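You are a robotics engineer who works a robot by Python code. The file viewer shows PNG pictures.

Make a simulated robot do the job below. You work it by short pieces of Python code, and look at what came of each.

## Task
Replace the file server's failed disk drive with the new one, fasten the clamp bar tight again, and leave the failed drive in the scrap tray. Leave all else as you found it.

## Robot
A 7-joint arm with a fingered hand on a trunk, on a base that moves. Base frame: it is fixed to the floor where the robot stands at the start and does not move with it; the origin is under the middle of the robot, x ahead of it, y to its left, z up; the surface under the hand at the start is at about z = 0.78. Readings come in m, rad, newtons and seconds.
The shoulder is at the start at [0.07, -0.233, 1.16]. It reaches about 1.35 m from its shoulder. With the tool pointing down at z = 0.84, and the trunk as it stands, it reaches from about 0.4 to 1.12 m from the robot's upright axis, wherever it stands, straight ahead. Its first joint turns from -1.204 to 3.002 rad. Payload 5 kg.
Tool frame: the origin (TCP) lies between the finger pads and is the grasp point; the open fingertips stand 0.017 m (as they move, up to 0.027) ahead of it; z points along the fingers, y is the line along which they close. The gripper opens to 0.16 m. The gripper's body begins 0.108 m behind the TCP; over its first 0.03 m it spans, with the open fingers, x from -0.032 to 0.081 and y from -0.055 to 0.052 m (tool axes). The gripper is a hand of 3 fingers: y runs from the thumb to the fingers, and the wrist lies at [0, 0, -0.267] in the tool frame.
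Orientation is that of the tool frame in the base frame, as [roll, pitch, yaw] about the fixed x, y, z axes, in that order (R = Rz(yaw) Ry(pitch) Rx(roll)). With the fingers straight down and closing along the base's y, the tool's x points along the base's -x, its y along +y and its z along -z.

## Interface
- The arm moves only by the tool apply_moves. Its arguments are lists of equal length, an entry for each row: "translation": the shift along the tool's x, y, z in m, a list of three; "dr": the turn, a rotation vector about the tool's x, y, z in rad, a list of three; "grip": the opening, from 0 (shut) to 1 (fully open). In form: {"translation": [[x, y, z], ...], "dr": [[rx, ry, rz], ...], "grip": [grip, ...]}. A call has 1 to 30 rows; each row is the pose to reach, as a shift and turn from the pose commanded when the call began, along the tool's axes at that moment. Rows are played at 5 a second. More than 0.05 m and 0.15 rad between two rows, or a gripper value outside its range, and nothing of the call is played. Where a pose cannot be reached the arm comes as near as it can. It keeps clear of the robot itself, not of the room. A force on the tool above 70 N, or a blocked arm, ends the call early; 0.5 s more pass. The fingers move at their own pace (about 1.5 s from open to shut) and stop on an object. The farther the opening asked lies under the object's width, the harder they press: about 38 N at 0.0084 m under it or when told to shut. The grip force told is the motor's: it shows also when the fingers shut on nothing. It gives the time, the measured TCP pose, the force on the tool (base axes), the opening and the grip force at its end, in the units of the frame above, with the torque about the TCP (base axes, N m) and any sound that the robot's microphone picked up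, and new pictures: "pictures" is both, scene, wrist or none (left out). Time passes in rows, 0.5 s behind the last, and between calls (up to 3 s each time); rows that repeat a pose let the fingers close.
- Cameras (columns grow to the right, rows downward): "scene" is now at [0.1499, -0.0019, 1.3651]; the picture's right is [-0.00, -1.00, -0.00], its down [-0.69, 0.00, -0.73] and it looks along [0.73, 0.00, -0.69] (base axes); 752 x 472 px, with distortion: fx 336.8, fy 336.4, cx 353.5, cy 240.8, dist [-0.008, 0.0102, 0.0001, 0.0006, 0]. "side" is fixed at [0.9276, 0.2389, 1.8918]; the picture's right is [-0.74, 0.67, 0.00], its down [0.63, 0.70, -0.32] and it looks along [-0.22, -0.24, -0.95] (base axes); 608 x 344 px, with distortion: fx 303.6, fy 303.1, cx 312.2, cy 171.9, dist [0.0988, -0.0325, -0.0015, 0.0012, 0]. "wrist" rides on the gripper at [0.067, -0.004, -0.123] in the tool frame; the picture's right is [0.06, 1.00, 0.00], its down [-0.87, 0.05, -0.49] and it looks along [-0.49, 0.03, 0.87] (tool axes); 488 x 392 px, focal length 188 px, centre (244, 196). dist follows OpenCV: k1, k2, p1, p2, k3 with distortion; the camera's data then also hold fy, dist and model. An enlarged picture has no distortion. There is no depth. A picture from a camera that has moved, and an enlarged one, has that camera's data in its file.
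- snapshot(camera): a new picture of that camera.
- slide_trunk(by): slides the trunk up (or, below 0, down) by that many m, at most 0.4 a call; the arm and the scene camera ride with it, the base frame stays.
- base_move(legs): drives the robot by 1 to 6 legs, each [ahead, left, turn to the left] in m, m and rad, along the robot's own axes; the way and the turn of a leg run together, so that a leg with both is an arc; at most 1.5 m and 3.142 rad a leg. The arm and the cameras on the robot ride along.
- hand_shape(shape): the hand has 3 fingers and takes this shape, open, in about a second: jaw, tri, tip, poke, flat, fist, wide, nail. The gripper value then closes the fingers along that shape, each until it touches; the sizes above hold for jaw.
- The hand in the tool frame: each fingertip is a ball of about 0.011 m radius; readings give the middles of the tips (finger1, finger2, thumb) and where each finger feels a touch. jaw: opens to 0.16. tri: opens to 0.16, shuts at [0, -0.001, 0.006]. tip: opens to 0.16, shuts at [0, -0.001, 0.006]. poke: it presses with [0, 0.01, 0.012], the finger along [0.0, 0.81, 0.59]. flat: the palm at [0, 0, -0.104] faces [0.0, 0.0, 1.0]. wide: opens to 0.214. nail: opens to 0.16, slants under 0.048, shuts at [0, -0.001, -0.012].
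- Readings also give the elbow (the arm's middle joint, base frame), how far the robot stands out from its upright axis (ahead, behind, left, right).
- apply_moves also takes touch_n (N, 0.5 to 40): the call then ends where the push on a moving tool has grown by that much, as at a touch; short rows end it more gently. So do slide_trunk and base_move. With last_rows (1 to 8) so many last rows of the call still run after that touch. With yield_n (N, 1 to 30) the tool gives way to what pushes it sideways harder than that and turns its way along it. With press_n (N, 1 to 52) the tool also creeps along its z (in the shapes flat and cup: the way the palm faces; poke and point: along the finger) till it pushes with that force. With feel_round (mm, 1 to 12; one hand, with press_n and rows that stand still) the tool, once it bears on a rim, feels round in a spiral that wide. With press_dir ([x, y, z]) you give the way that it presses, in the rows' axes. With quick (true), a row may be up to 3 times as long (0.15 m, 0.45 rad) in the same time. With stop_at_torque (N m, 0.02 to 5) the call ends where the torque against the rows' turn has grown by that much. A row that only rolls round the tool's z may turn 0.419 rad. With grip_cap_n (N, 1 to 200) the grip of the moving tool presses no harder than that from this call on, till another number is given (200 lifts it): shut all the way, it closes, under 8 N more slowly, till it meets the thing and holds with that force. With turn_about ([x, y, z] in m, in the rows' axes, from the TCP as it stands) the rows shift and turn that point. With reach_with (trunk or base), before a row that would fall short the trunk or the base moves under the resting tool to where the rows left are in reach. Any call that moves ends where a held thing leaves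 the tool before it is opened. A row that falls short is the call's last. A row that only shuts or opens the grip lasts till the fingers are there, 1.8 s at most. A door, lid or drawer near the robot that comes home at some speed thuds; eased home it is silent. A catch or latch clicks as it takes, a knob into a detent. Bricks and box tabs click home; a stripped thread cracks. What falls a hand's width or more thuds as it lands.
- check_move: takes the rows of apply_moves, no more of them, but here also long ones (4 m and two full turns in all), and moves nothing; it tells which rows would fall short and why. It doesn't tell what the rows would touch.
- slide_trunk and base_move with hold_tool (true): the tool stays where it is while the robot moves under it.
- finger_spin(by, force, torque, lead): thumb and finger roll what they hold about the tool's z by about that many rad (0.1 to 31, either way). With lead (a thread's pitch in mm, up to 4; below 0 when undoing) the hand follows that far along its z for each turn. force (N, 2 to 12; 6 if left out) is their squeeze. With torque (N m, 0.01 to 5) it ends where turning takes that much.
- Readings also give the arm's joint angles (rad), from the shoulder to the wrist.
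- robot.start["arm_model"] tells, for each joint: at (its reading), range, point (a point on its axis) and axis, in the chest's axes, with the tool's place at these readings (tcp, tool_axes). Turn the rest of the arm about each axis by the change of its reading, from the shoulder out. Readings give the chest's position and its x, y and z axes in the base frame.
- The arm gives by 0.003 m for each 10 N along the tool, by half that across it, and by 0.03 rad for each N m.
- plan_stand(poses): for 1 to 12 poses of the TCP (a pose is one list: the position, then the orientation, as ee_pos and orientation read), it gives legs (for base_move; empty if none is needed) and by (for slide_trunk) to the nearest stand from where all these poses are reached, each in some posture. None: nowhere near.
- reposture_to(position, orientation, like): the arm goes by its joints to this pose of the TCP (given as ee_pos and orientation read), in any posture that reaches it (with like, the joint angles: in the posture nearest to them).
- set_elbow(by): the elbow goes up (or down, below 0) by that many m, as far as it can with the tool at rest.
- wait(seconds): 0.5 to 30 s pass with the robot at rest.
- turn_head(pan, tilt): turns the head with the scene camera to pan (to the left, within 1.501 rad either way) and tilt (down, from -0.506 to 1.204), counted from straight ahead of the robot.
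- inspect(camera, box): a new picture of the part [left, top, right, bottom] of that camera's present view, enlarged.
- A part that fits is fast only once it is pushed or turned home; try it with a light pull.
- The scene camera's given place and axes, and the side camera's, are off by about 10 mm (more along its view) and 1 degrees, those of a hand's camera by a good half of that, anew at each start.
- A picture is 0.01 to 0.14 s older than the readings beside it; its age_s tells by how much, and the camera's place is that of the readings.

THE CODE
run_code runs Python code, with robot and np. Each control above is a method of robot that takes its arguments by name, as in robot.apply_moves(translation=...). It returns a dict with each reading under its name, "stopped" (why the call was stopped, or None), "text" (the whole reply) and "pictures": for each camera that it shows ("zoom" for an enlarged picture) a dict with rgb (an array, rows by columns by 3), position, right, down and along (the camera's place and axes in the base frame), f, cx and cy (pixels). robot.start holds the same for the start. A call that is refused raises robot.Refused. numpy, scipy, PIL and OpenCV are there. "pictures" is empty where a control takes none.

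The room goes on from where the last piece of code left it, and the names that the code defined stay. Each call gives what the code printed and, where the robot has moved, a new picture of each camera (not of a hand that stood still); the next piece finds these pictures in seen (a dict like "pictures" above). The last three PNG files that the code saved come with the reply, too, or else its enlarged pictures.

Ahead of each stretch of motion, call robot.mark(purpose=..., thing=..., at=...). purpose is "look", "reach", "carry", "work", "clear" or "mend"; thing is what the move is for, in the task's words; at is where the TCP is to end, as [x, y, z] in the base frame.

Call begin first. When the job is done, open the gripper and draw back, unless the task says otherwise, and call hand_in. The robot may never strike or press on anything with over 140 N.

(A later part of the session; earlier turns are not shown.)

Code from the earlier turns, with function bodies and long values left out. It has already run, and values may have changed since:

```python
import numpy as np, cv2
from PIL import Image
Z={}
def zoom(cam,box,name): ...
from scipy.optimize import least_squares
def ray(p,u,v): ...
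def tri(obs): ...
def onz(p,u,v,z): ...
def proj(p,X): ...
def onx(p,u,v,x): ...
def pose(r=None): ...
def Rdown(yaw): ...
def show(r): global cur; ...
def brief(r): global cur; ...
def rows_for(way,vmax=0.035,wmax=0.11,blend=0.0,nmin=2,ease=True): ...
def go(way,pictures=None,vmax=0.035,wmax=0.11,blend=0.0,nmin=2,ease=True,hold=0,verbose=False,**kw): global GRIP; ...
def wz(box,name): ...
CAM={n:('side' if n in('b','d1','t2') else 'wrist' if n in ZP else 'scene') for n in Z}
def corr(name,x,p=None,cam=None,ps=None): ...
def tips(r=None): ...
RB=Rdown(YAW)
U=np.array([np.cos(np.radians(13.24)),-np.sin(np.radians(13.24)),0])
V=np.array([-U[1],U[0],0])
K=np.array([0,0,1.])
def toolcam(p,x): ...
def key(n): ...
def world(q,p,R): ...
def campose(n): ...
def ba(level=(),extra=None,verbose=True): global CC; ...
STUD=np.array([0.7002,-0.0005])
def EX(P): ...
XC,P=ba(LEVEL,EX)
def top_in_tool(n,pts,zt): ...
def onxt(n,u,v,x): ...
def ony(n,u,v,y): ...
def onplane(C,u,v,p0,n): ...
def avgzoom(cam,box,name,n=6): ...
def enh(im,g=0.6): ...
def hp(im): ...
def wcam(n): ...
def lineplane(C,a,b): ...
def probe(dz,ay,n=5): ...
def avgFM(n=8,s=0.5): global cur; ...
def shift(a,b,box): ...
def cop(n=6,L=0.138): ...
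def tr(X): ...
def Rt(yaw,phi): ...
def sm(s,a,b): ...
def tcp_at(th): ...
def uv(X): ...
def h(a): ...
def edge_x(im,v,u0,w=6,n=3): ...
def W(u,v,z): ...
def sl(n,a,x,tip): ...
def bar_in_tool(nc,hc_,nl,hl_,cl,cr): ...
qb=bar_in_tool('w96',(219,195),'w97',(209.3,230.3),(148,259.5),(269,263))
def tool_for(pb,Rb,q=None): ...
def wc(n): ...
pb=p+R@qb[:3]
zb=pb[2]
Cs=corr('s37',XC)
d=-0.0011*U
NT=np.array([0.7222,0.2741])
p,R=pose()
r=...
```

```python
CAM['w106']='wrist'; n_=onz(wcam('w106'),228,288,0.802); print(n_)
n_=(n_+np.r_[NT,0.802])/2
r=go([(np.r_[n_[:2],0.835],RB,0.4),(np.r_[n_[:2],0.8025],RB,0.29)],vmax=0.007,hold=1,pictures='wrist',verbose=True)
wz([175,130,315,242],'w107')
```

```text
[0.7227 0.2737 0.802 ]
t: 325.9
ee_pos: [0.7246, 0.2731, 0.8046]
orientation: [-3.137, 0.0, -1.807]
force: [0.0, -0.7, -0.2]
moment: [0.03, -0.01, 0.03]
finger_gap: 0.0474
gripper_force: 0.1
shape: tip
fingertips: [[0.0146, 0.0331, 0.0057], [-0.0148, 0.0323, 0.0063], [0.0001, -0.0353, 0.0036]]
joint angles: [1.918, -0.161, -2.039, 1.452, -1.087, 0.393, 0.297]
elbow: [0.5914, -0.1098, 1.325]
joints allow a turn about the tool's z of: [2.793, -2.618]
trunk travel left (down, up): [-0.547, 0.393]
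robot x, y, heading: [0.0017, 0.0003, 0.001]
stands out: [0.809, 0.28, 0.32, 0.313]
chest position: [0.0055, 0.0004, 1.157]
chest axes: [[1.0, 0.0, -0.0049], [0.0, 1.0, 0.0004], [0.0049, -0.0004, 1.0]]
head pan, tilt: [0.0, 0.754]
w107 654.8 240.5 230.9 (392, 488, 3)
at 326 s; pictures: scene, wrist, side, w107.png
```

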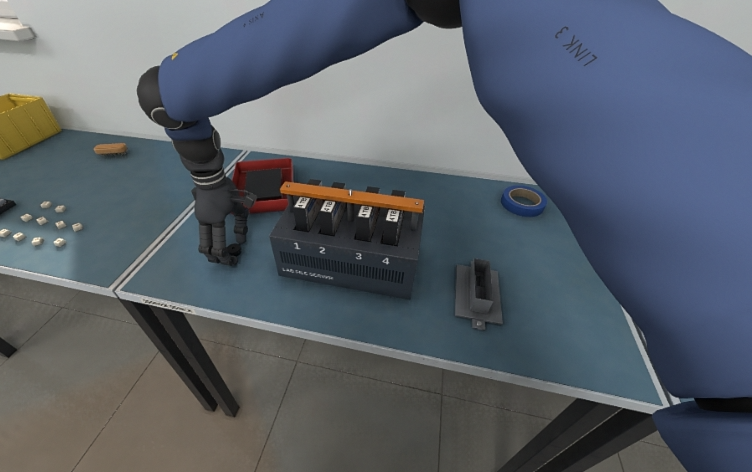

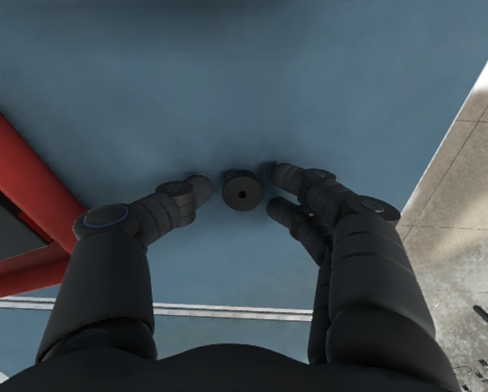

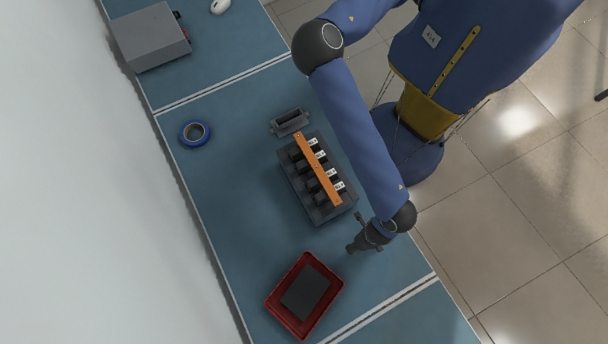

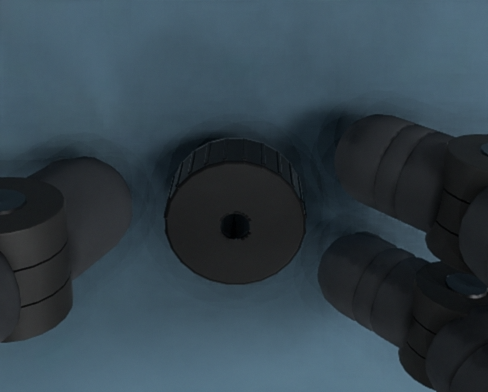

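```python
r=show(robot.apply_moves(translation=[[0,0.0005,0.0008]]*6,dr=[[0,0,0]]*6,grip=[0]*6,grip_cap_n=12,pictures='wrist')); GRIP=0
wz([175,130,315,242],'w108'); NUTG=pose()
if r['gripper_force']>9 and not r['stopped']:
    robot.mark(purpose='carry',thing='clamp bar nut',at=[STUD[0],STUD[1],0.997])
    p,R=pose()
    way=[(np.array([p[0],p[1],0.96]),RB,0),([0.717,0.21,1.035],RB,0),([0.704,0.05,1.04],RB,0),([STUD[0],STUD[1],1.035],RB,0),([STUD[0],STUD[1],1.012],RB,0)]
    r=go(way,blend=0.8,vmax=0.03,hold=2,pictures='wrist',verbose=True)
    wz([175,130,315,242],'w109'); avgzoom('scene',[310,150,390,220],'s40',2); Image.fromarray(enh(Z['s40']['avg'])).save('e1.png')
```

```text
t: 328.6
ee_pos: [0.7225, 0.2744, 0.8026]
orientation: [-3.137, 0.0, -1.807]
force: [-0.3, 0.1, 0.1]
mean force: [0.15, 0.06, -0.17]
moment: [0.0, -0.01, 0.0]
finger_gap: 0.022
gripper_force: 10.1
shape: tip
fingertips: [[0.0155, 0.0186, 0.0063], [-0.0155, 0.0209, 0.006], [-0.0001, -0.0218, 0.0044]]
touch: [[0.0103, 0.0134, 0.0058], [-0.0094, 0.0152, 0.005], [-0.0011, -0.012, 0.0049]]
joint angles: [1.918, -0.162, -2.037, 1.454, -1.087, 0.391, 0.298]
elbow: [0.592, -0.1105, 1.3276]
joints allow a turn about the tool's z of: [2.793, -2.618]
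trunk travel left (down, up): [-0.547, 0.393]
robot x, y, heading: [0.0017, 0.0003, 0.001]
stands out: [0.8, 0.28, 0.321, 0.313]
chest position: [0.0055, 0.0004, 1.157]
chest axes: [[1.0, 0.0, -0.005], [0.0, 1.0, 0.0004], [0.005, -0.0004, 1.0]]
head pan, tilt: [0.0, 0.754]
w108 654.8 240.5 230.9 (392, 488, 3)
t: 333.0
ee_pos: [0.7013, -0.0025, 1.0101]
orientation: [3.136, 0.002, -1.798]
force: [0.4, -0.9, 0.1]
mean force: [0.01, -0.07, -0.64]
moment: [0.02, -0.01, -0.02]
finger_gap: 0.021
gripper_force: 12.0
shape: tip
fingertips: [[0.0155, 0.0186, 0.0063], [-0.0148, 0.0198, 0.0052], [-0.0001, -0.0218, 0.0044]]
touch: [[0.0105, 0.0124, 0.0056], [-0.0086, 0.0155, 0.004], [-0.0016, -0.012, 0.0047]]
joint angles: [2.213, 0.335, -1.988, 1.861, -1.216, 0.525, 0.15]
elbow: [0.513, -0.3886, 1.4691]
joints allow a turn about the tool's z of: [2.793, -3.316]
trunk travel left (down, up): [-0.547, 0.393]
robot x, y, heading: [0.0017, 0.0003, 0.001]
stands out: [0.779, 0.28, 0.28, 0.475]
chest position: [0.0045, -0.0018, 1.1569]
chest axes: [[1.0, -0.0002, -0.0044], [0.0002, 1.0, 0.0025], [0.0044, -0.0025, 1.0]]
head pan, tilt: [0.0, 0.754]
w109 654.8 240.5 230.9 (392, 488, 3)
at 333 s; pictures: scene, wrist, side, w108.png, w109.png, e1.png
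```

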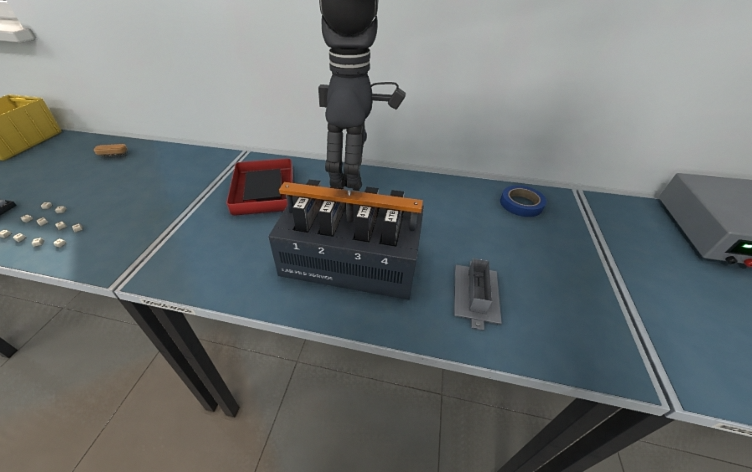

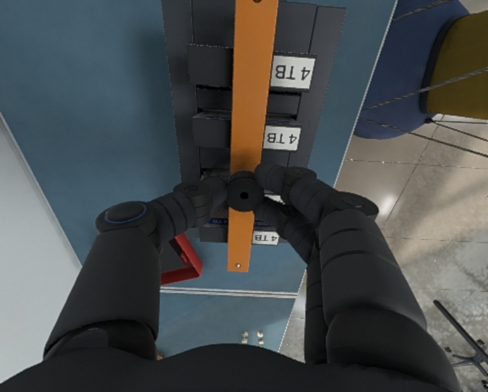

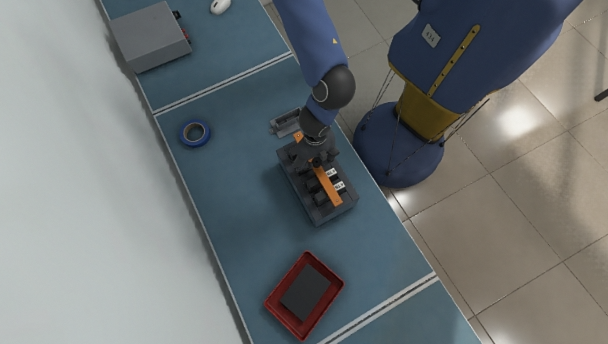

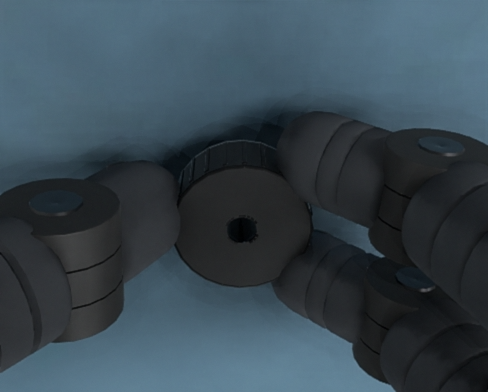

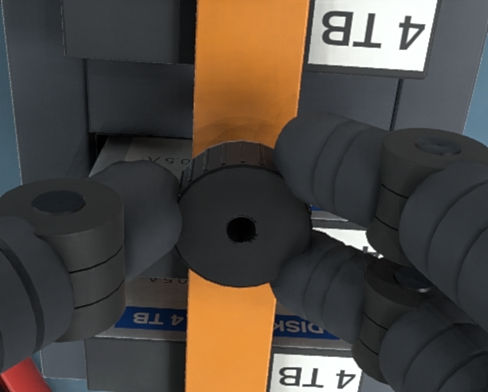

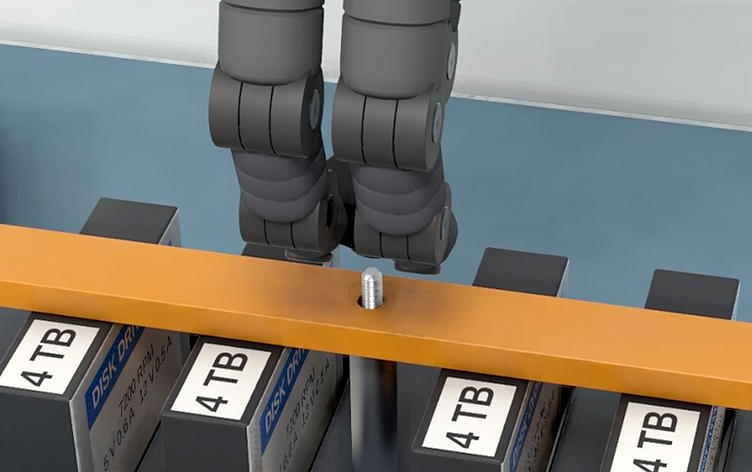

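```python
avgzoom('wrist',[180,0,330,120],'w110',3); avgzoom('wrist',[190,210,290,290],'w111',3); avgzoom('wrist',[215,165,275,215],'w112',3)
Image.fromarray(enh(Z['w110']['avg'])).resize((976,784),Image.LANCZOS).save('e1.png'); Image.fromarray(enh(Z['w111']['avg'])).resize((976,784),Image.LANCZOS).save('e2.png'); Image.fromarray(enh(Z['w112']['avg'])).resize((976,784),Image.LANCZOS).save('e3.png')
```

```text
at 333 s; pictures: e1.png, e2.png, e3.png
```

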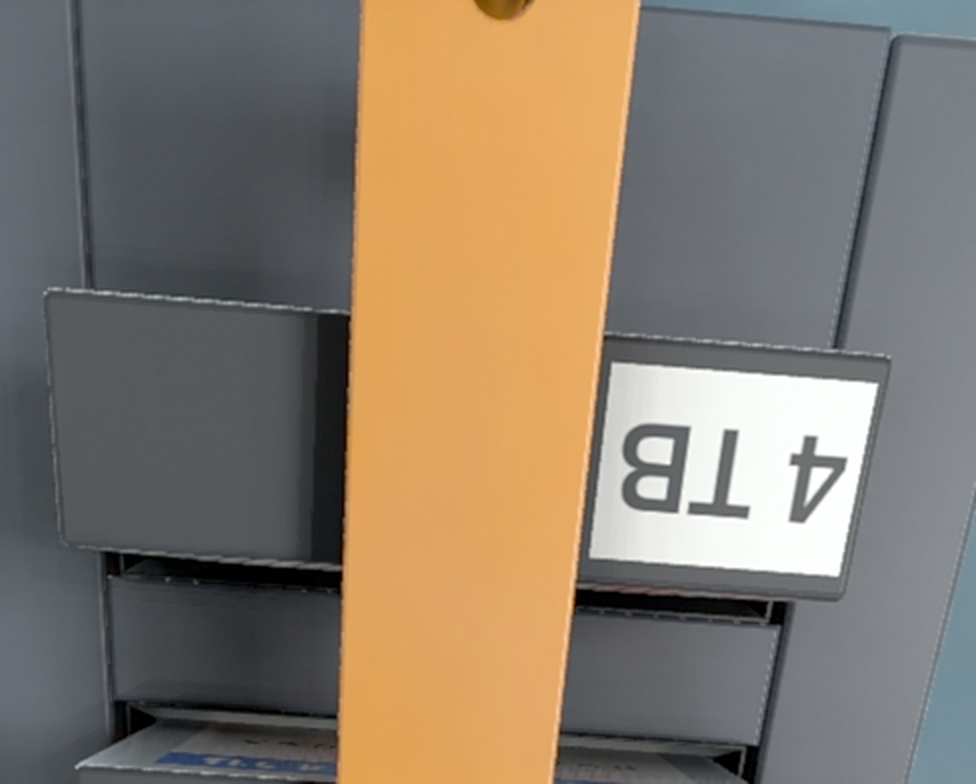

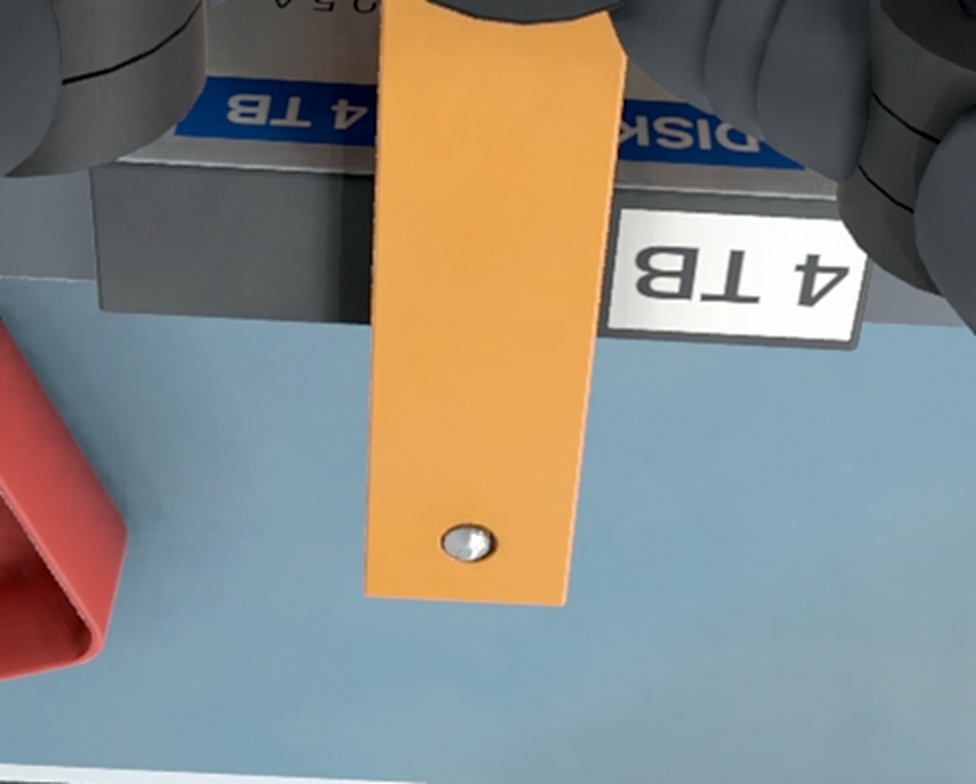

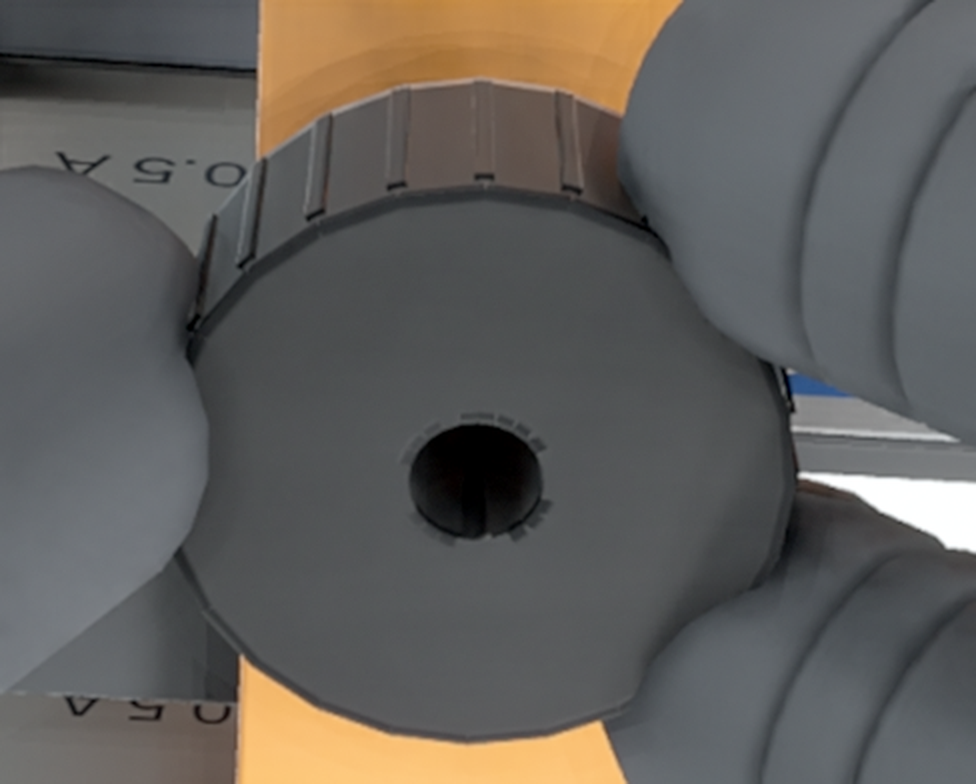

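```python
p,R=pose()
for dz in(-0.002,-0.001,0,0.001,0.002):
    d4=np.array([uv(onz(wc('w110'),*h(a),0.9577+dz)) for a in[(45,289),(891,356),(843,600),(62,546)]]); d1=np.array([uv(onz(wc('w111'),*h(a),0.9577+dz)) for a in[(857,349),(101,310)]])
    pl=uv(onz(wc('w111'),*h((467,543)),0.969+dz)); print(dz,'d4',d4.mean(0),'d1 far edge',d1.mean(0),'pinL',pl,'pinL-d4',pl[1]-d4.mean(0)[1])
C=toolcam(Z['w112'],XC)
for z in(-0.003,-0.0015,0,0.0015):
    Q=np.array([onz(C,*h(a),z) for a in[(480,193),(470,742),(795,480),(203,605),(320,225),(640,228),(330,710),(620,712),(192,350)]])
    f=least_squares(lambda q:np.hypot(Q[:,0]-q[0],Q[:,1]-q[1])-q[2],[0,0,0.015]); print(z,'rim',f.x,'bore',onz(C,*h((476,481)),z))
C=toolcam(Z['w8'],XC); print('ref dia',np.linalg.norm(onz(C,165,220,0.0)-onz(C,302,226,0.0)),'tcp',uv(p))
```

```text
-0.002 d4 [-0.0004 -0.0875  0.9557] d1 far edge [-0.0006  0.1026  0.9557] pinL [-0.0005  0.131   0.967 ] pinL-d4 0.21849790957418816
-0.001 d4 [-0.0004 -0.0875  0.9567] d1 far edge [-0.0006  0.1016  0.9567] pinL [-0.0004  0.1298  0.968 ] pinL-d4 0.21723422880919824
0 d4 [-0.0003 -0.0874  0.9577] d1 far edge [-0.0006  0.1007  0.9577] pinL [-0.0004  0.1286  0.969 ] pinL-d4 0.21597054804420832
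0.001 d4 [-0.0003 -0.0873  0.9587] d1 far edge [-0.0006  0.0997  0.9587] pinL [-0.0004  0.1274  0.97  ] pinL-d4 0.21470686727921837
0.002 d4 [-0.0003 -0.0872  0.9597] d1 far edge [-0.0005  0.0988  0.9597] pinL [-0.0004  0.1262  0.971 ] pinL-d4 0.2134431865142285
-0.003 rim [-0.      0.0024  0.0155] bore [-0.0001  0.0023 -0.003 ]
-0.0015 rim [-0.0009  0.0024  0.0157] bore [-0.0009  0.0023 -0.0015]
0 rim [-0.0017  0.0025  0.0159] bore [-0.0017  0.0024  0.    ]
0.0015 rim [-0.0026  0.0025  0.0161] bore [-0.0026  0.0024  0.0015]
ref dia 0.030861328282997452 tcp [ 0.0018 -0.0021  1.0101]
at 333 s; pictures: none, as the robot has not moved
```

```python
p,R=pose(); d=0.0002*U+0.0021*V
r=go([(p+d-0.003*K,R,0),(np.r_[(p+d)[:2],0.986],R,0)],vmax=0.0013,ease=False,touch_n=4,pictures='wrist',verbose=True)
print(uv(pose()[0])); wz([175,130,315,242],'w113'); avgzoom('scene',[310,160,390,230],'s41',2); Image.fromarray(enh(Z['s41']['avg'])).save('e1.png')
```

```text
t: 336.1
ee_pos: [0.7017, 0.0011, 0.9988]
orientation: [3.136, 0.002, -1.798]
force: [0.1, 1.1, 1.9]
moment: [0.0, 0.02, 0.0]
finger_gap: 0.0212
gripper_force: 11.9
shape: tip
fingertips: [[0.0155, 0.0186, 0.0063], [-0.0152, 0.0212, 0.0067], [-0.0002, -0.0205, 0.004]]
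touch: [[0.0102, 0.0131, 0.0055], [-0.0095, 0.0164, 0.0067], [-0.0011, -0.0121, 0.0044]]
joint angles: [2.199, 0.33, -1.988, 1.861, -1.213, 0.511, 0.155]
elbow: [0.5181, -0.3838, 1.4624]
joints allow a turn about the tool's z of: [2.793, -3.316]
trunk travel left (down, up): [-0.548, 0.392]
robot x, y, heading: [0.0017, 0.0003, 0.001]
stands out: [0.78, 0.28, 0.28, 0.471]
chest position: [0.0045, -0.0018, 1.1569]
chest axes: [[1.0, 0.0, -0.0044], [0.0, 1.0, 0.0025], [0.0044, -0.0025, 1.0]]
head pan, tilt: [0.0, 0.754]
stopped in row 13: the force on the tool changed by as much as was asked; the commanded pose now lies on the row's line, as far along as the tool got
[0.0014 0.0015 0.9988]
w113 654.8 240.5 230.9 (392, 488, 3)
at 336 s; pictures: scene, wrist, side, w113.png, e1.png
```

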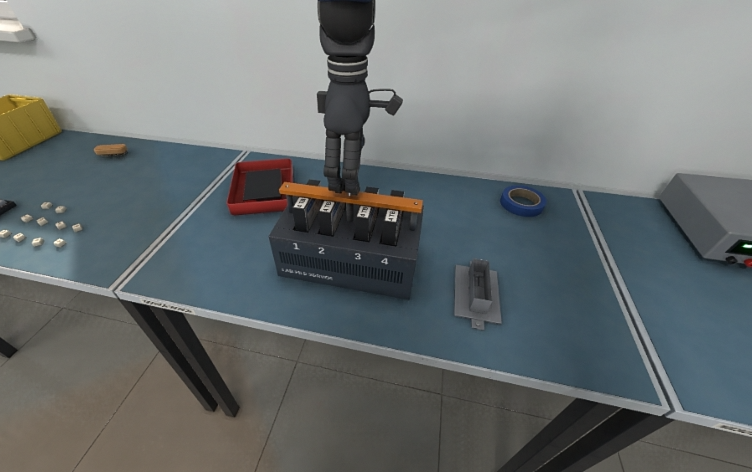

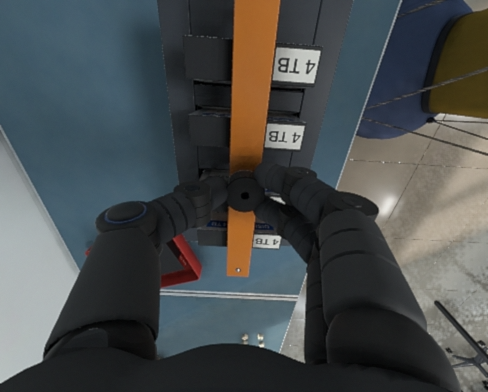

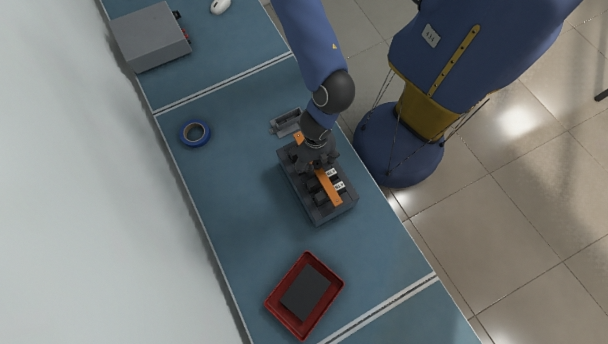

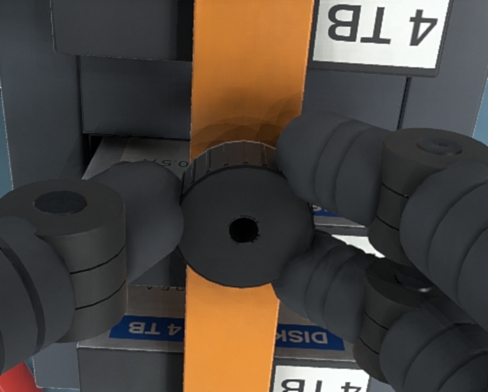

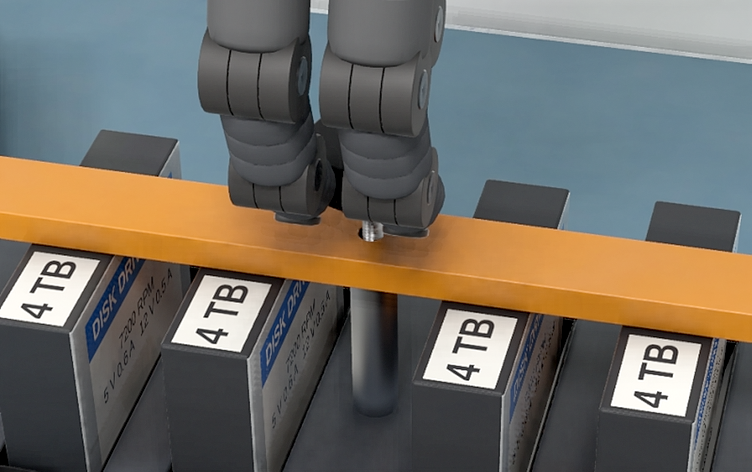

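```python
F,M,sF,sM=avgFM(2,1.0); print(F,M,F@U,F@V)
p,R=pose()
avgzoom('wrist',[180,0,330,120],'w114',2); avgzoom('wrist',[190,210,290,290],'w115',2); avgzoom('wrist',[215,165,275,215],'w116',2)
print('nut',shift(Z['w112']['rgb'],Z['w116']['rgb'],(195,200,285,280)))
Image.fromarray(enh(Z['w114']['avg'])).resize((976,784),Image.LANCZOS).save('e1.png'); Image.fromarray(enh(Z['w115']['avg'])).resize((976,784),Image.LANCZOS).save('e2.png'); Image.fromarray(enh(Z['w116']['avg'])).resize((976,784),Image.LANCZOS).save('e3.png')
```

```text
[ 0.03  -0.03   1.705] [-0.01   0.025 -0.005] 0.036073492420576905 -0.022331662378394054
nut (np.float64(5.55), np.float64(0.95), 0.995)
at 338 s; pictures: scene, wrist, side, e1.png, e2.png, e3.png
```

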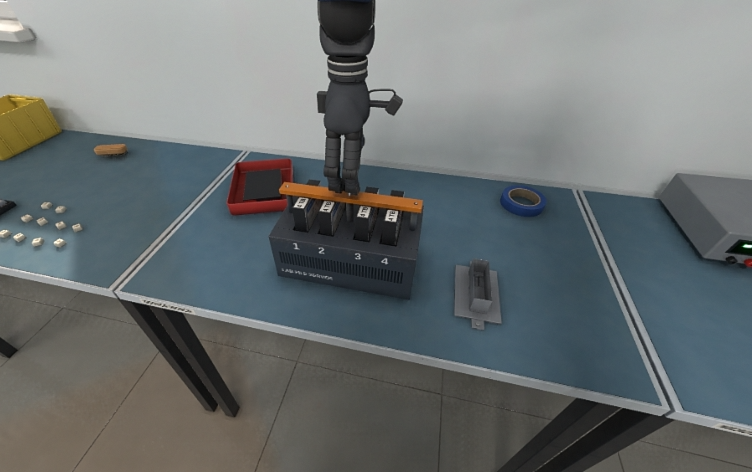

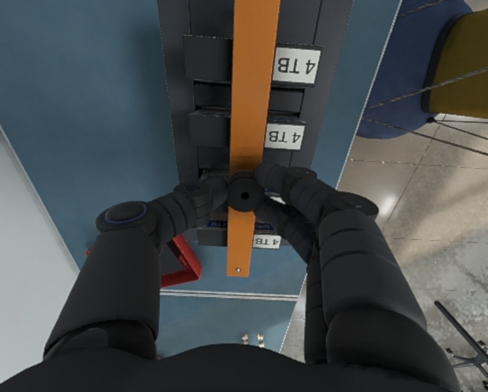

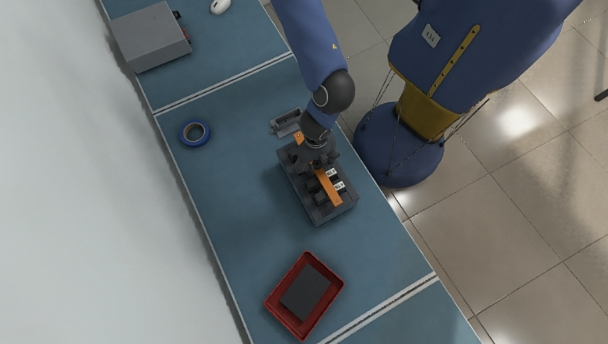

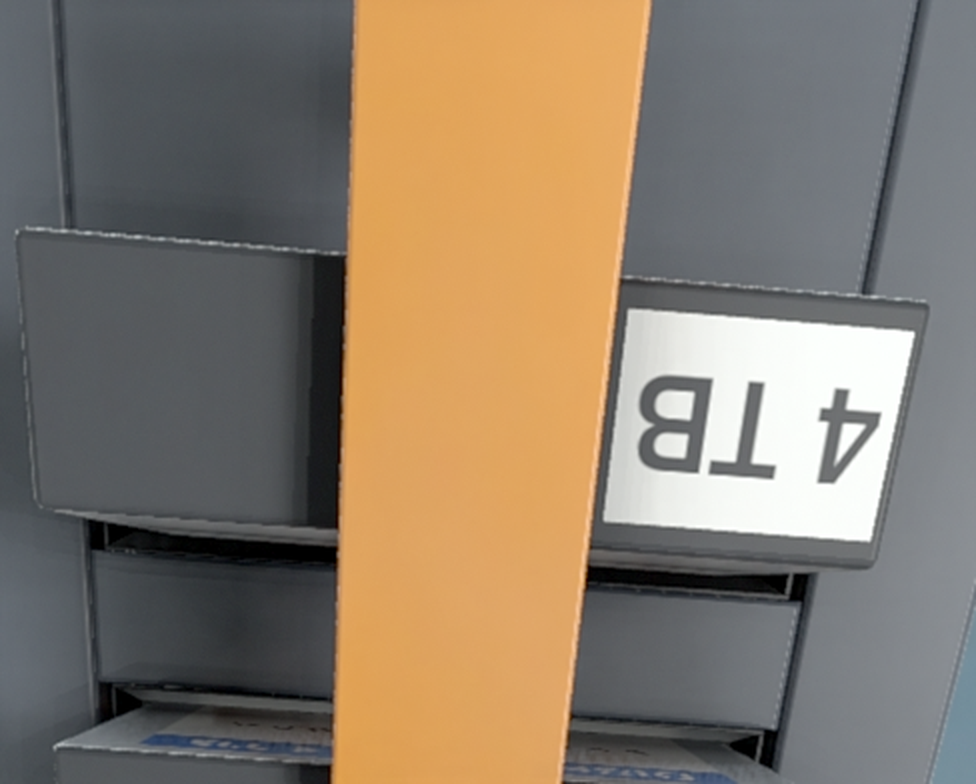

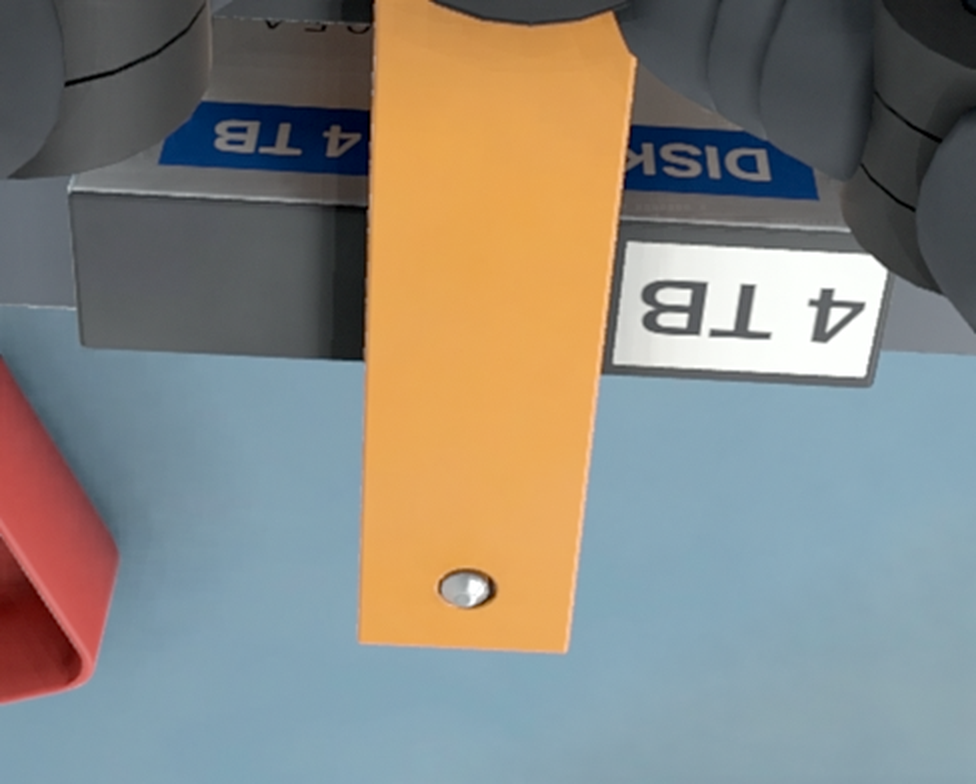

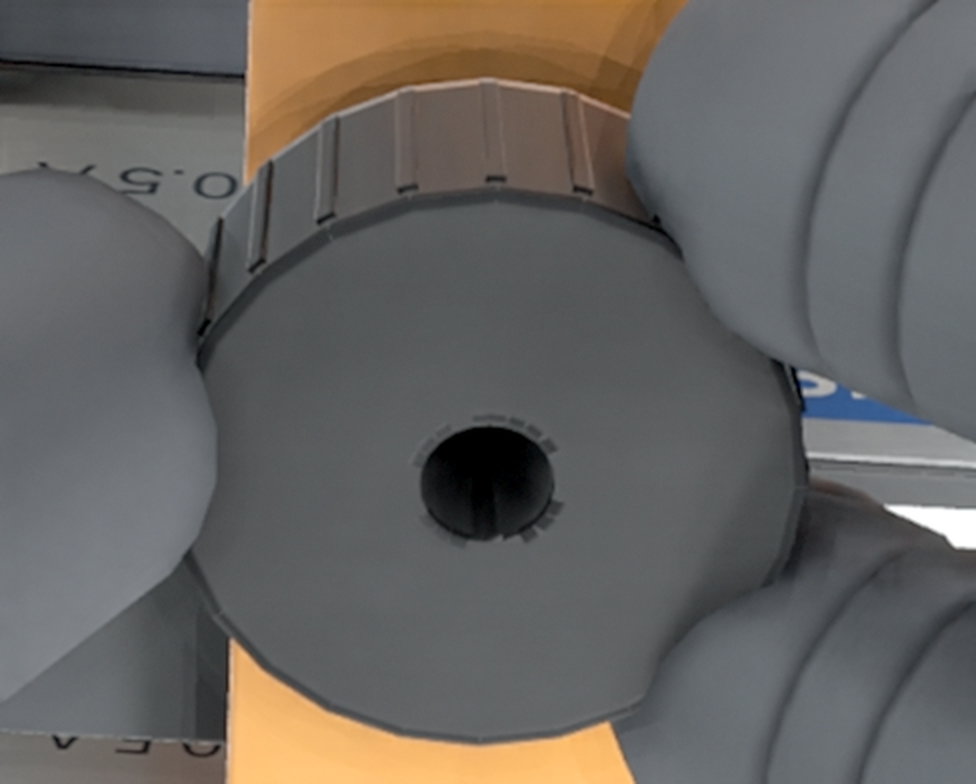

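```python
for dz in(-0.001,0,0.001):
    d4=np.array([uv(onz(wc('w114'),*h(a),0.9577+dz)) for a in[(16,229),(930,302),(875,569),(37,509)]])
    pl=uv(onz(wc('w115'),*h((465,589)),0.969+dz)); print(dz,'d4',d4.mean(0),'pinL',pl,'pinL-d4',pl[1]-d4.mean(0)[1])
for z in(-0.003,-0.002,-0.001):
    b=onz(toolcam(Z['w116'],XC),*h((487,483)),z); print(z,b,uv(p+R@b))
# stud height, and the nut when it had just come off (s7)
Cs=corr('s39',XC,cam='scene'); n_=U; p0=np.array([0.7,0,0])-0.0005*U
print('stud top',uv(onplane(Cs,355.5,111,p0,n_)),'hole',uv(onplane(Cs,355.5,131,p0,n_)))
Cs=corr('s7',XC,cam='scene'); print('nut top when off',uv(onplane(Cs,357,247,p0,n_)),'nut lower front edge',uv(onplane(Cs,358,319,p0-0.008*U,n_)))
Cs=corr('s1',XC,cam='scene'); print('nut top tight',uv(onplane(Cs,451,97,p0,n_)),'neck foot front',uv(onplane(Cs,451,170,p0-0.008*U,n_)))
```

```text
-0.001 d4 [-0.0007 -0.0873  0.9567] pinL [-0.0008  0.1286  0.968 ] pinL-d4 0.21587326084729758
0 d4 [-0.0007 -0.0871  0.9577] pinL [-0.0007  0.1274  0.969 ] pinL-d4 0.21453055374895144
0.001 d4 [-0.0007 -0.087   0.9587] pinL [-0.0007  0.1261  0.97  ] pinL-d4 0.21318784665060525
-0.003 [-0.0001  0.0028 -0.003 ] [-0.0014  0.0016  1.0018]
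-0.002 [-0.0007  0.0029 -0.002 ] [-0.0015  0.0021  1.0008]
-0.001 [-0.0013  0.0029 -0.001 ] [-0.0015  0.0027  0.9998]
stud top [-0.0005  0.0001  0.9782] hole [-0.0005  0.0002  0.9677]
nut top when off [-0.0005 -0.0003  1.0004] nut lower front edge [-0.0085 -0.0023  0.9792]
nut top tight [-0.0005 -0.0002  0.9909] neck foot front [-0.0085 -0.0019  0.9687]
at 338 s; pictures: none, as the robot has not moved
```

```python
d=0.0007*U-0.0012*V
r=go([(p+d+0.0007*K,R,0),(p+d-0.001*K,R,0),(np.r_[(p+d)[:2],0.987],R,0)],vmax=0.001,ease=False,touch_n=4,pictures='wrist',verbose=True)
print(uv(pose()[0])); avgzoom('wrist',[215,165,275,215],'w117',2); print('nut',shift(Z['w116']['rgb'],Z['w117']['rgb'],(200,200,290,280)))
avgzoom('scene',[310,160,390,230],'s42',2); Image.fromarray(enh(Z['s42']['avg'])).save('e1.png')
```

```text
t: 341.1
ee_pos: [0.7024, -0.0022, 0.9931]
orientation: [3.134, 0.0, -1.799]
force: [-0.8, -0.5, 1.6]
moment: [0.01, 0.02, 0.04]
finger_gap: 0.0211
gripper_force: 12.2
shape: tip
fingertips: [[0.0147, 0.0199, 0.0059], [-0.0152, 0.0212, 0.0067], [-0.0002, -0.0205, 0.004]]
touch: [[0.01, 0.0126, 0.0062], [-0.0094, 0.0162, 0.0052], [-0.0008, -0.0117, 0.004]]
joint angles: [2.19, 0.333, -1.99, 1.862, -1.211, 0.503, 0.155]
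elbow: [0.518, -0.3846, 1.4606]
joints allow a turn about the tool's z of: [2.793, -3.316]
trunk travel left (down, up): [-0.548, 0.392]
robot x, y, heading: [0.0017, 0.0003, 0.001]
stands out: [0.78, 0.28, 0.28, 0.474]
chest position: [0.0044, -0.0018, 1.1569]
chest axes: [[1.0, 0.0, -0.0043], [0.0, 1.0, 0.0025], [0.0043, -0.0025, 1.0]]
head pan, tilt: [0.0, 0.754]
stopped in row 12: the force on the tool changed by as much as was asked; the commanded pose now lies on the row's line, as far along as the tool got
[ 0.0028 -0.0016  0.9931]
nut (np.float64(0.89), np.float64(-0.65), 0.994)
at 341 s; pictures: scene, wrist, side, e1.png
```

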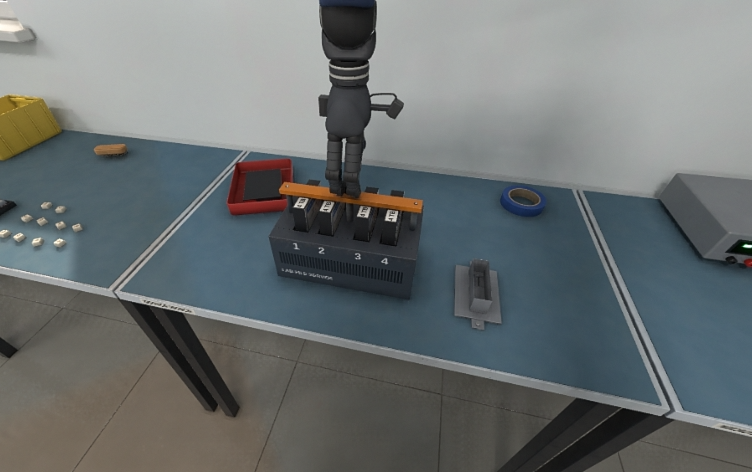

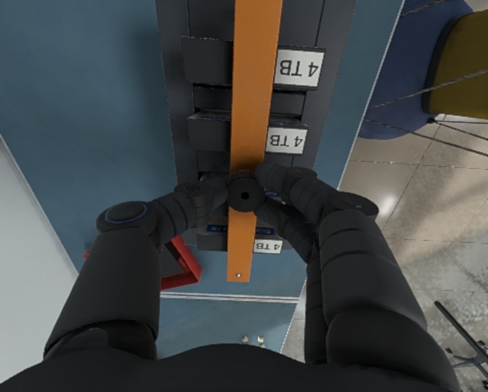

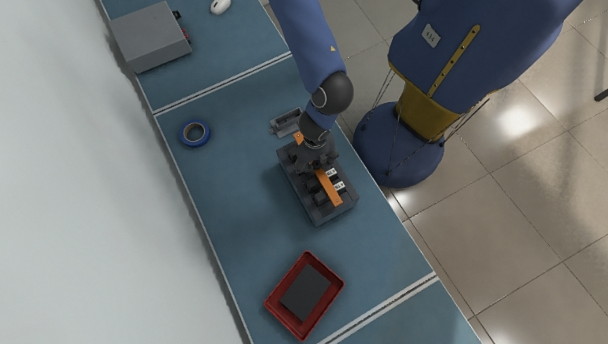

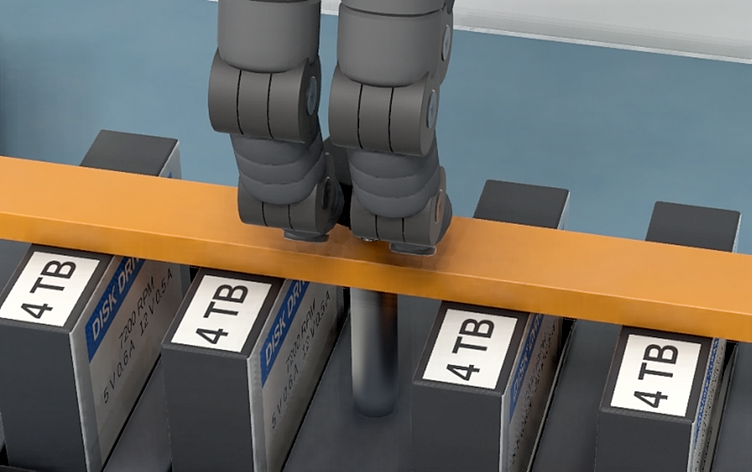

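```python
robot.mark(purpose='work',thing='clamp bar nut',at=[0.700,-0.001,0.990])
n=15
r=show(robot.apply_moves(translation=[[0,0,0]]*n,dr=[[0,0,0.14*(i+1)] for i in range(n)],grip=[0]*n,turn_about=[-0.0007,0.003,0],press_n=3,stop_at_torque=0.15,pictures='wrist'))
print(uv(pose()[0])); avgzoom('wrist',[215,165,275,215],'w118',2); print('nut',shift(Z['w117']['rgb'],Z['w118']['rgb'],(200,200,290,280)))
avgzoom('scene',[310,160,390,230],'s43',2); Image.fromarray(enh(Z['s43']['avg'])).save('e1.png')
```

```text
t: 344.5
ee_pos: [0.6978, -0.0016, 0.9932]
orientation: [-3.141, -0.004, 2.382]
force: [-2.8, 1.0, 2.8]
moment: [0.09, -0.02, 0.05]
finger_gap: 0.0211
gripper_force: 11.8
shape: tip
fingertips: [[0.0152, 0.0184, 0.0062], [-0.0152, 0.0201, 0.0056], [-0.0002, -0.0205, 0.004]]
touch: [[0.0103, 0.0128, 0.0058], [-0.0103, 0.0148, 0.0052], [-0.0017, -0.0124, 0.0047]]
joint angles: [2.028, 0.379, -1.761, 1.854, -1.438, 0.401, 2.22]
elbow: [0.5548, -0.4056, 1.3868]
joints allow a turn about the tool's z of: [0.698, -5.411]
trunk travel left (down, up): [-0.548, 0.392]
robot x, y, heading: [0.0017, 0.0003, 0.001]
stands out: [0.767, 0.28, 0.28, 0.489]
chest position: [0.0044, -0.0017, 1.1569]
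chest axes: [[1.0, -0.0001, -0.0043], [0.0001, 1.0, 0.0024], [0.0043, -0.0024, 1.0]]
head pan, tilt: [0.0, 0.754]
[-0.0018 -0.0021  0.9932]
nut (np.float64(-0.91), np.float64(-1.07), 0.967)
at 344 s; pictures: scene, wrist, side, e1.png
```

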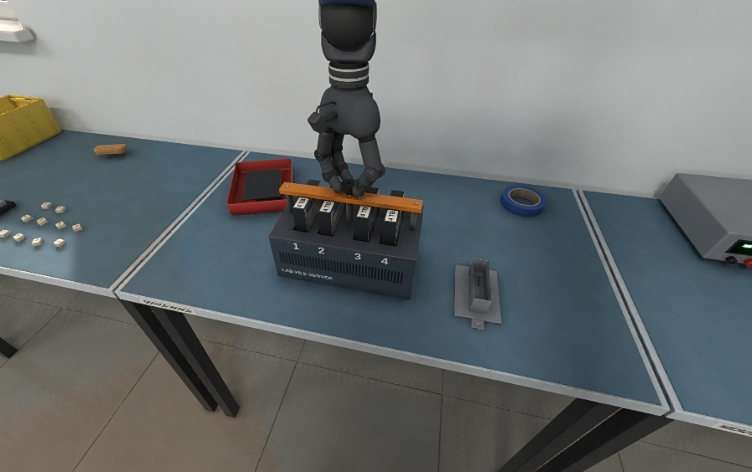

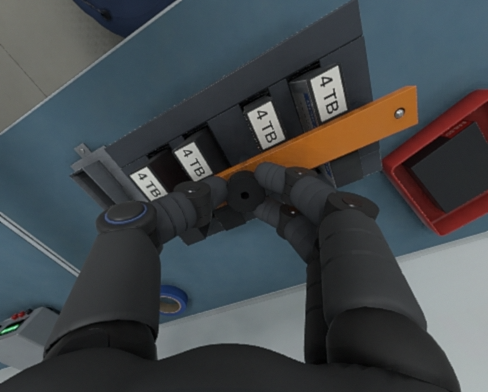

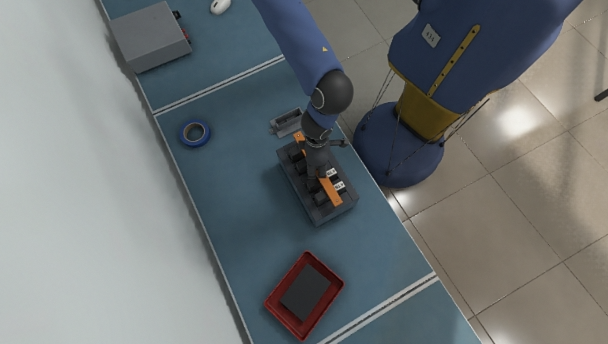

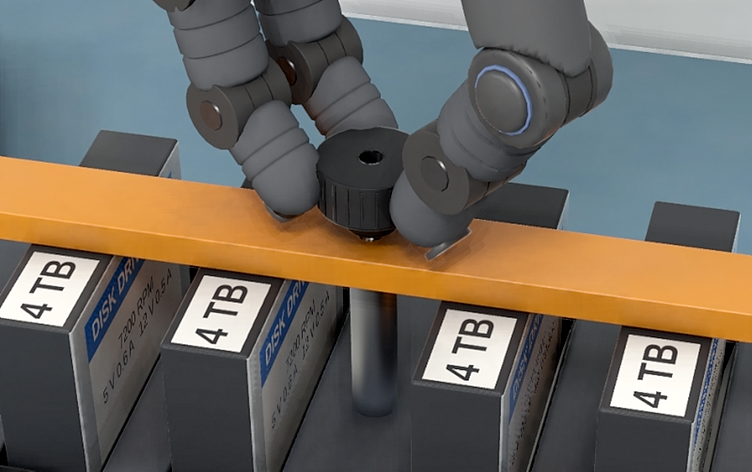

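```python
Cs=corr('s43',XC); top=onplane(Cs,371,156,np.array([0.7,0,0])-0.0005*U,U); print('nut top',uv(top))
p,R=pose(); tgt=np.array([0.7000,-0.0004,0.9950]); t=R.T@(tgt-p)+R.T@np.array([0.0004,-0.00015,0.0008]); print(t)
tr_=[[0,0,0],[0,0,0],(t/2).tolist(),t.tolist()]+[t.tolist()]*6; dr_=[[0,0,0]]*4+[[0,0,-0.35*(i+1)] for i in range(6)]
r=brief(robot.apply_moves(translation=tr_,dr=dr_,grip=[0.24]*10)); GRIP=0.24
wz([175,130,315,242],'w119')
if not r['stopped']:
    r=show(robot.finger_spin(by=31,lead=1.0,force=6,torque=0.1))
    avgzoom('scene',[310,160,390,230],'s44',2); Image.fromarray(enh(Z['s44']['avg'])).save('e1.png'); wz([175,130,315,242],'w120')
```

```text
nut top [-0.0005 -0.      0.9945]
[-0.0012  0.0026 -0.0026]
t 348.6 pos [0.7012, -0.0006, 0.9942] ori [3.139, -0.002, -1.792] F [0.1, -0.9, -0.5] M [0.01, 0.0, -0.01] gap 0.0392 gf 0.1 stop None
w119 654.8 240.5 230.9 (392, 488, 3)
t: 417.9
ee_pos: [0.7003, 0.0009, 0.9899]
orientation: [3.129, -0.009, 2.027]
force: [0.1, -0.5, 0.2]
mean force: [-0.02, 0.03, -0.03]
moment: [0.0, -0.01, 0.0]
finger_gap: 0.0321
gripper_force: 0.1
shape: tip
fingertips: [[0.015, 0.0269, 0.0068], [-0.0146, 0.0267, 0.0072], [-0.001, -0.0278, 0.0046]]
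joint angles: [1.993, 0.387, -1.721, 1.855, -1.461, 0.367, 2.574]
elbow: [0.5567, -0.4109, 1.3714]
trunk travel left (down, up): [-0.547, 0.393]
robot x, y, heading: [0.0017, 0.0003, 0.001]
stands out: [0.779, 0.28, 0.28, 0.492]
chest position: [0.0049, -0.0019, 1.1567]
chest axes: [[1.0, 0.0, -0.0047], [0.0, 1.0, 0.0026], [0.0047, -0.0026, 1.0]]
head pan, tilt: [0.0, 0.754]
fingers rolled: 21.293
strokes: 8
w120 654.8 240.5 230.9 (392, 488, 3)
at 418 s; pictures: scene, wrist, side, w119.png, e1.png, w120.png
```

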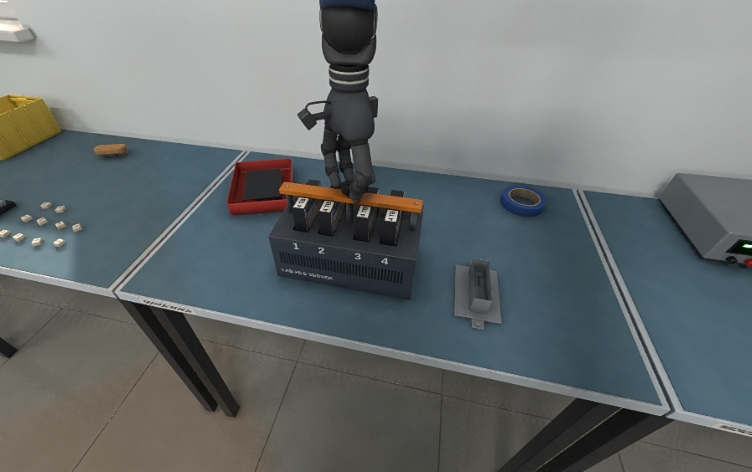

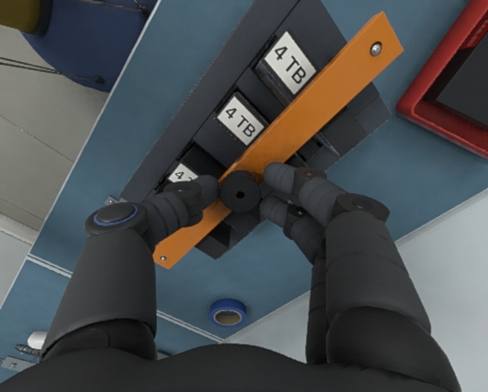

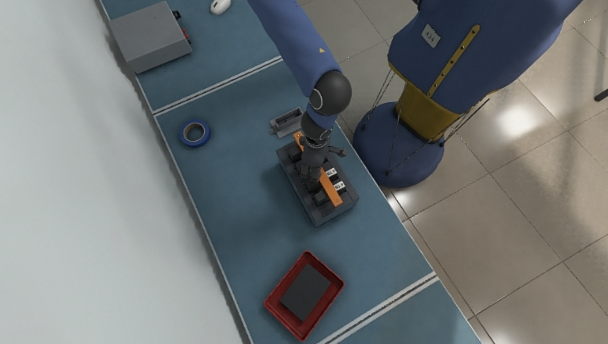

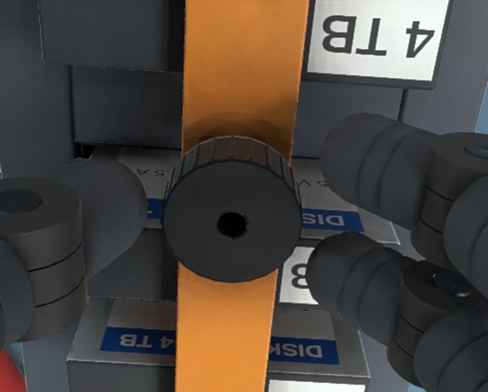

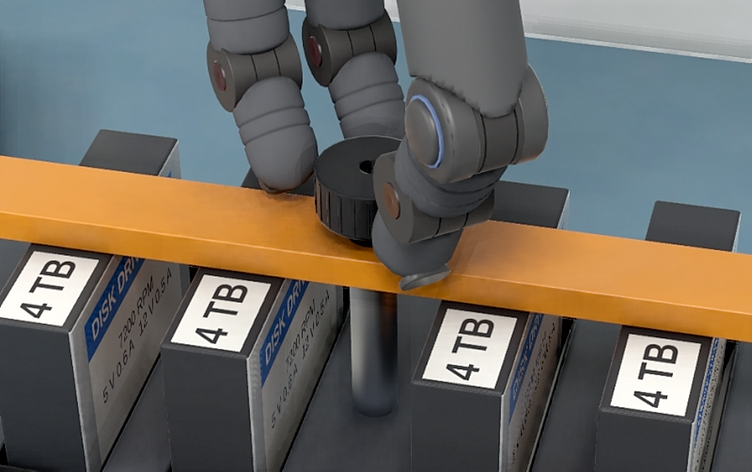

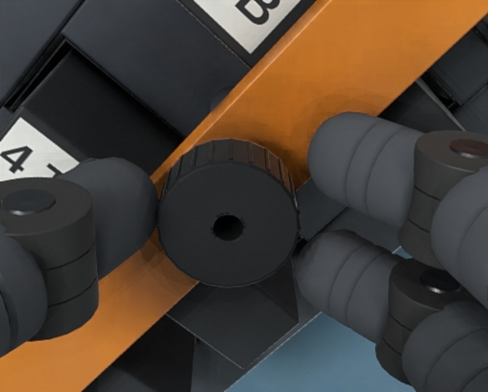

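```python
Cs=corr('s44',XC); print('nut top',uv(onplane(Cs,369,165,np.array([0.7,0,0])-0.0005*U,U)))
r=show(robot.finger_spin(by=10,lead=1.0,force=8,torque=0.1))
avgzoom('scene',[310,160,390,230],'s45',2); Image.fromarray(enh(Z['s45']['avg'])).save('e1.png'); wz([175,130,315,242],'w121')
```

```text
nut top [-0.0005  0.0005  0.9913]
t: 441.9
ee_pos: [0.7002, -0.0012, 0.9869]
orientation: [3.126, 0.008, 3.08]
force: [0.1, 0.6, -0.6]
mean force: [0.1, -0.28, 0.44]
moment: [0.0, 0.05, -0.01]
finger_gap: 0.03
gripper_force: 0.0
shape: tip
fingertips: [[0.015, 0.0264, 0.0069], [-0.0157, 0.0258, 0.0062], [0.0002, -0.0269, 0.0052]]
joint angles: [1.993, 0.393, -1.723, 1.861, -1.457, 0.365, 1.524]
elbow: [0.5571, -0.4137, 1.3704]
trunk travel left (down, up): [-0.547, 0.393]
robot x, y, heading: [0.0017, 0.0003, 0.001]
stands out: [0.75, 0.28, 0.28, 0.495]
chest position: [0.0049, -0.0019, 1.1567]
chest axes: [[1.0, 0.0, -0.0047], [0.0, 1.0, 0.0026], [0.0047, -0.0026, 1.0]]
head pan, tilt: [0.0, 0.754]
fingers rolled: 2.339
strokes: 3
stopped: the twist at the wrist rose to the torque asked for
w121 654.8 240.5 230.9 (392, 488, 3)
at 442 s; pictures: scene, wrist, side, e1.png, w121.png
```

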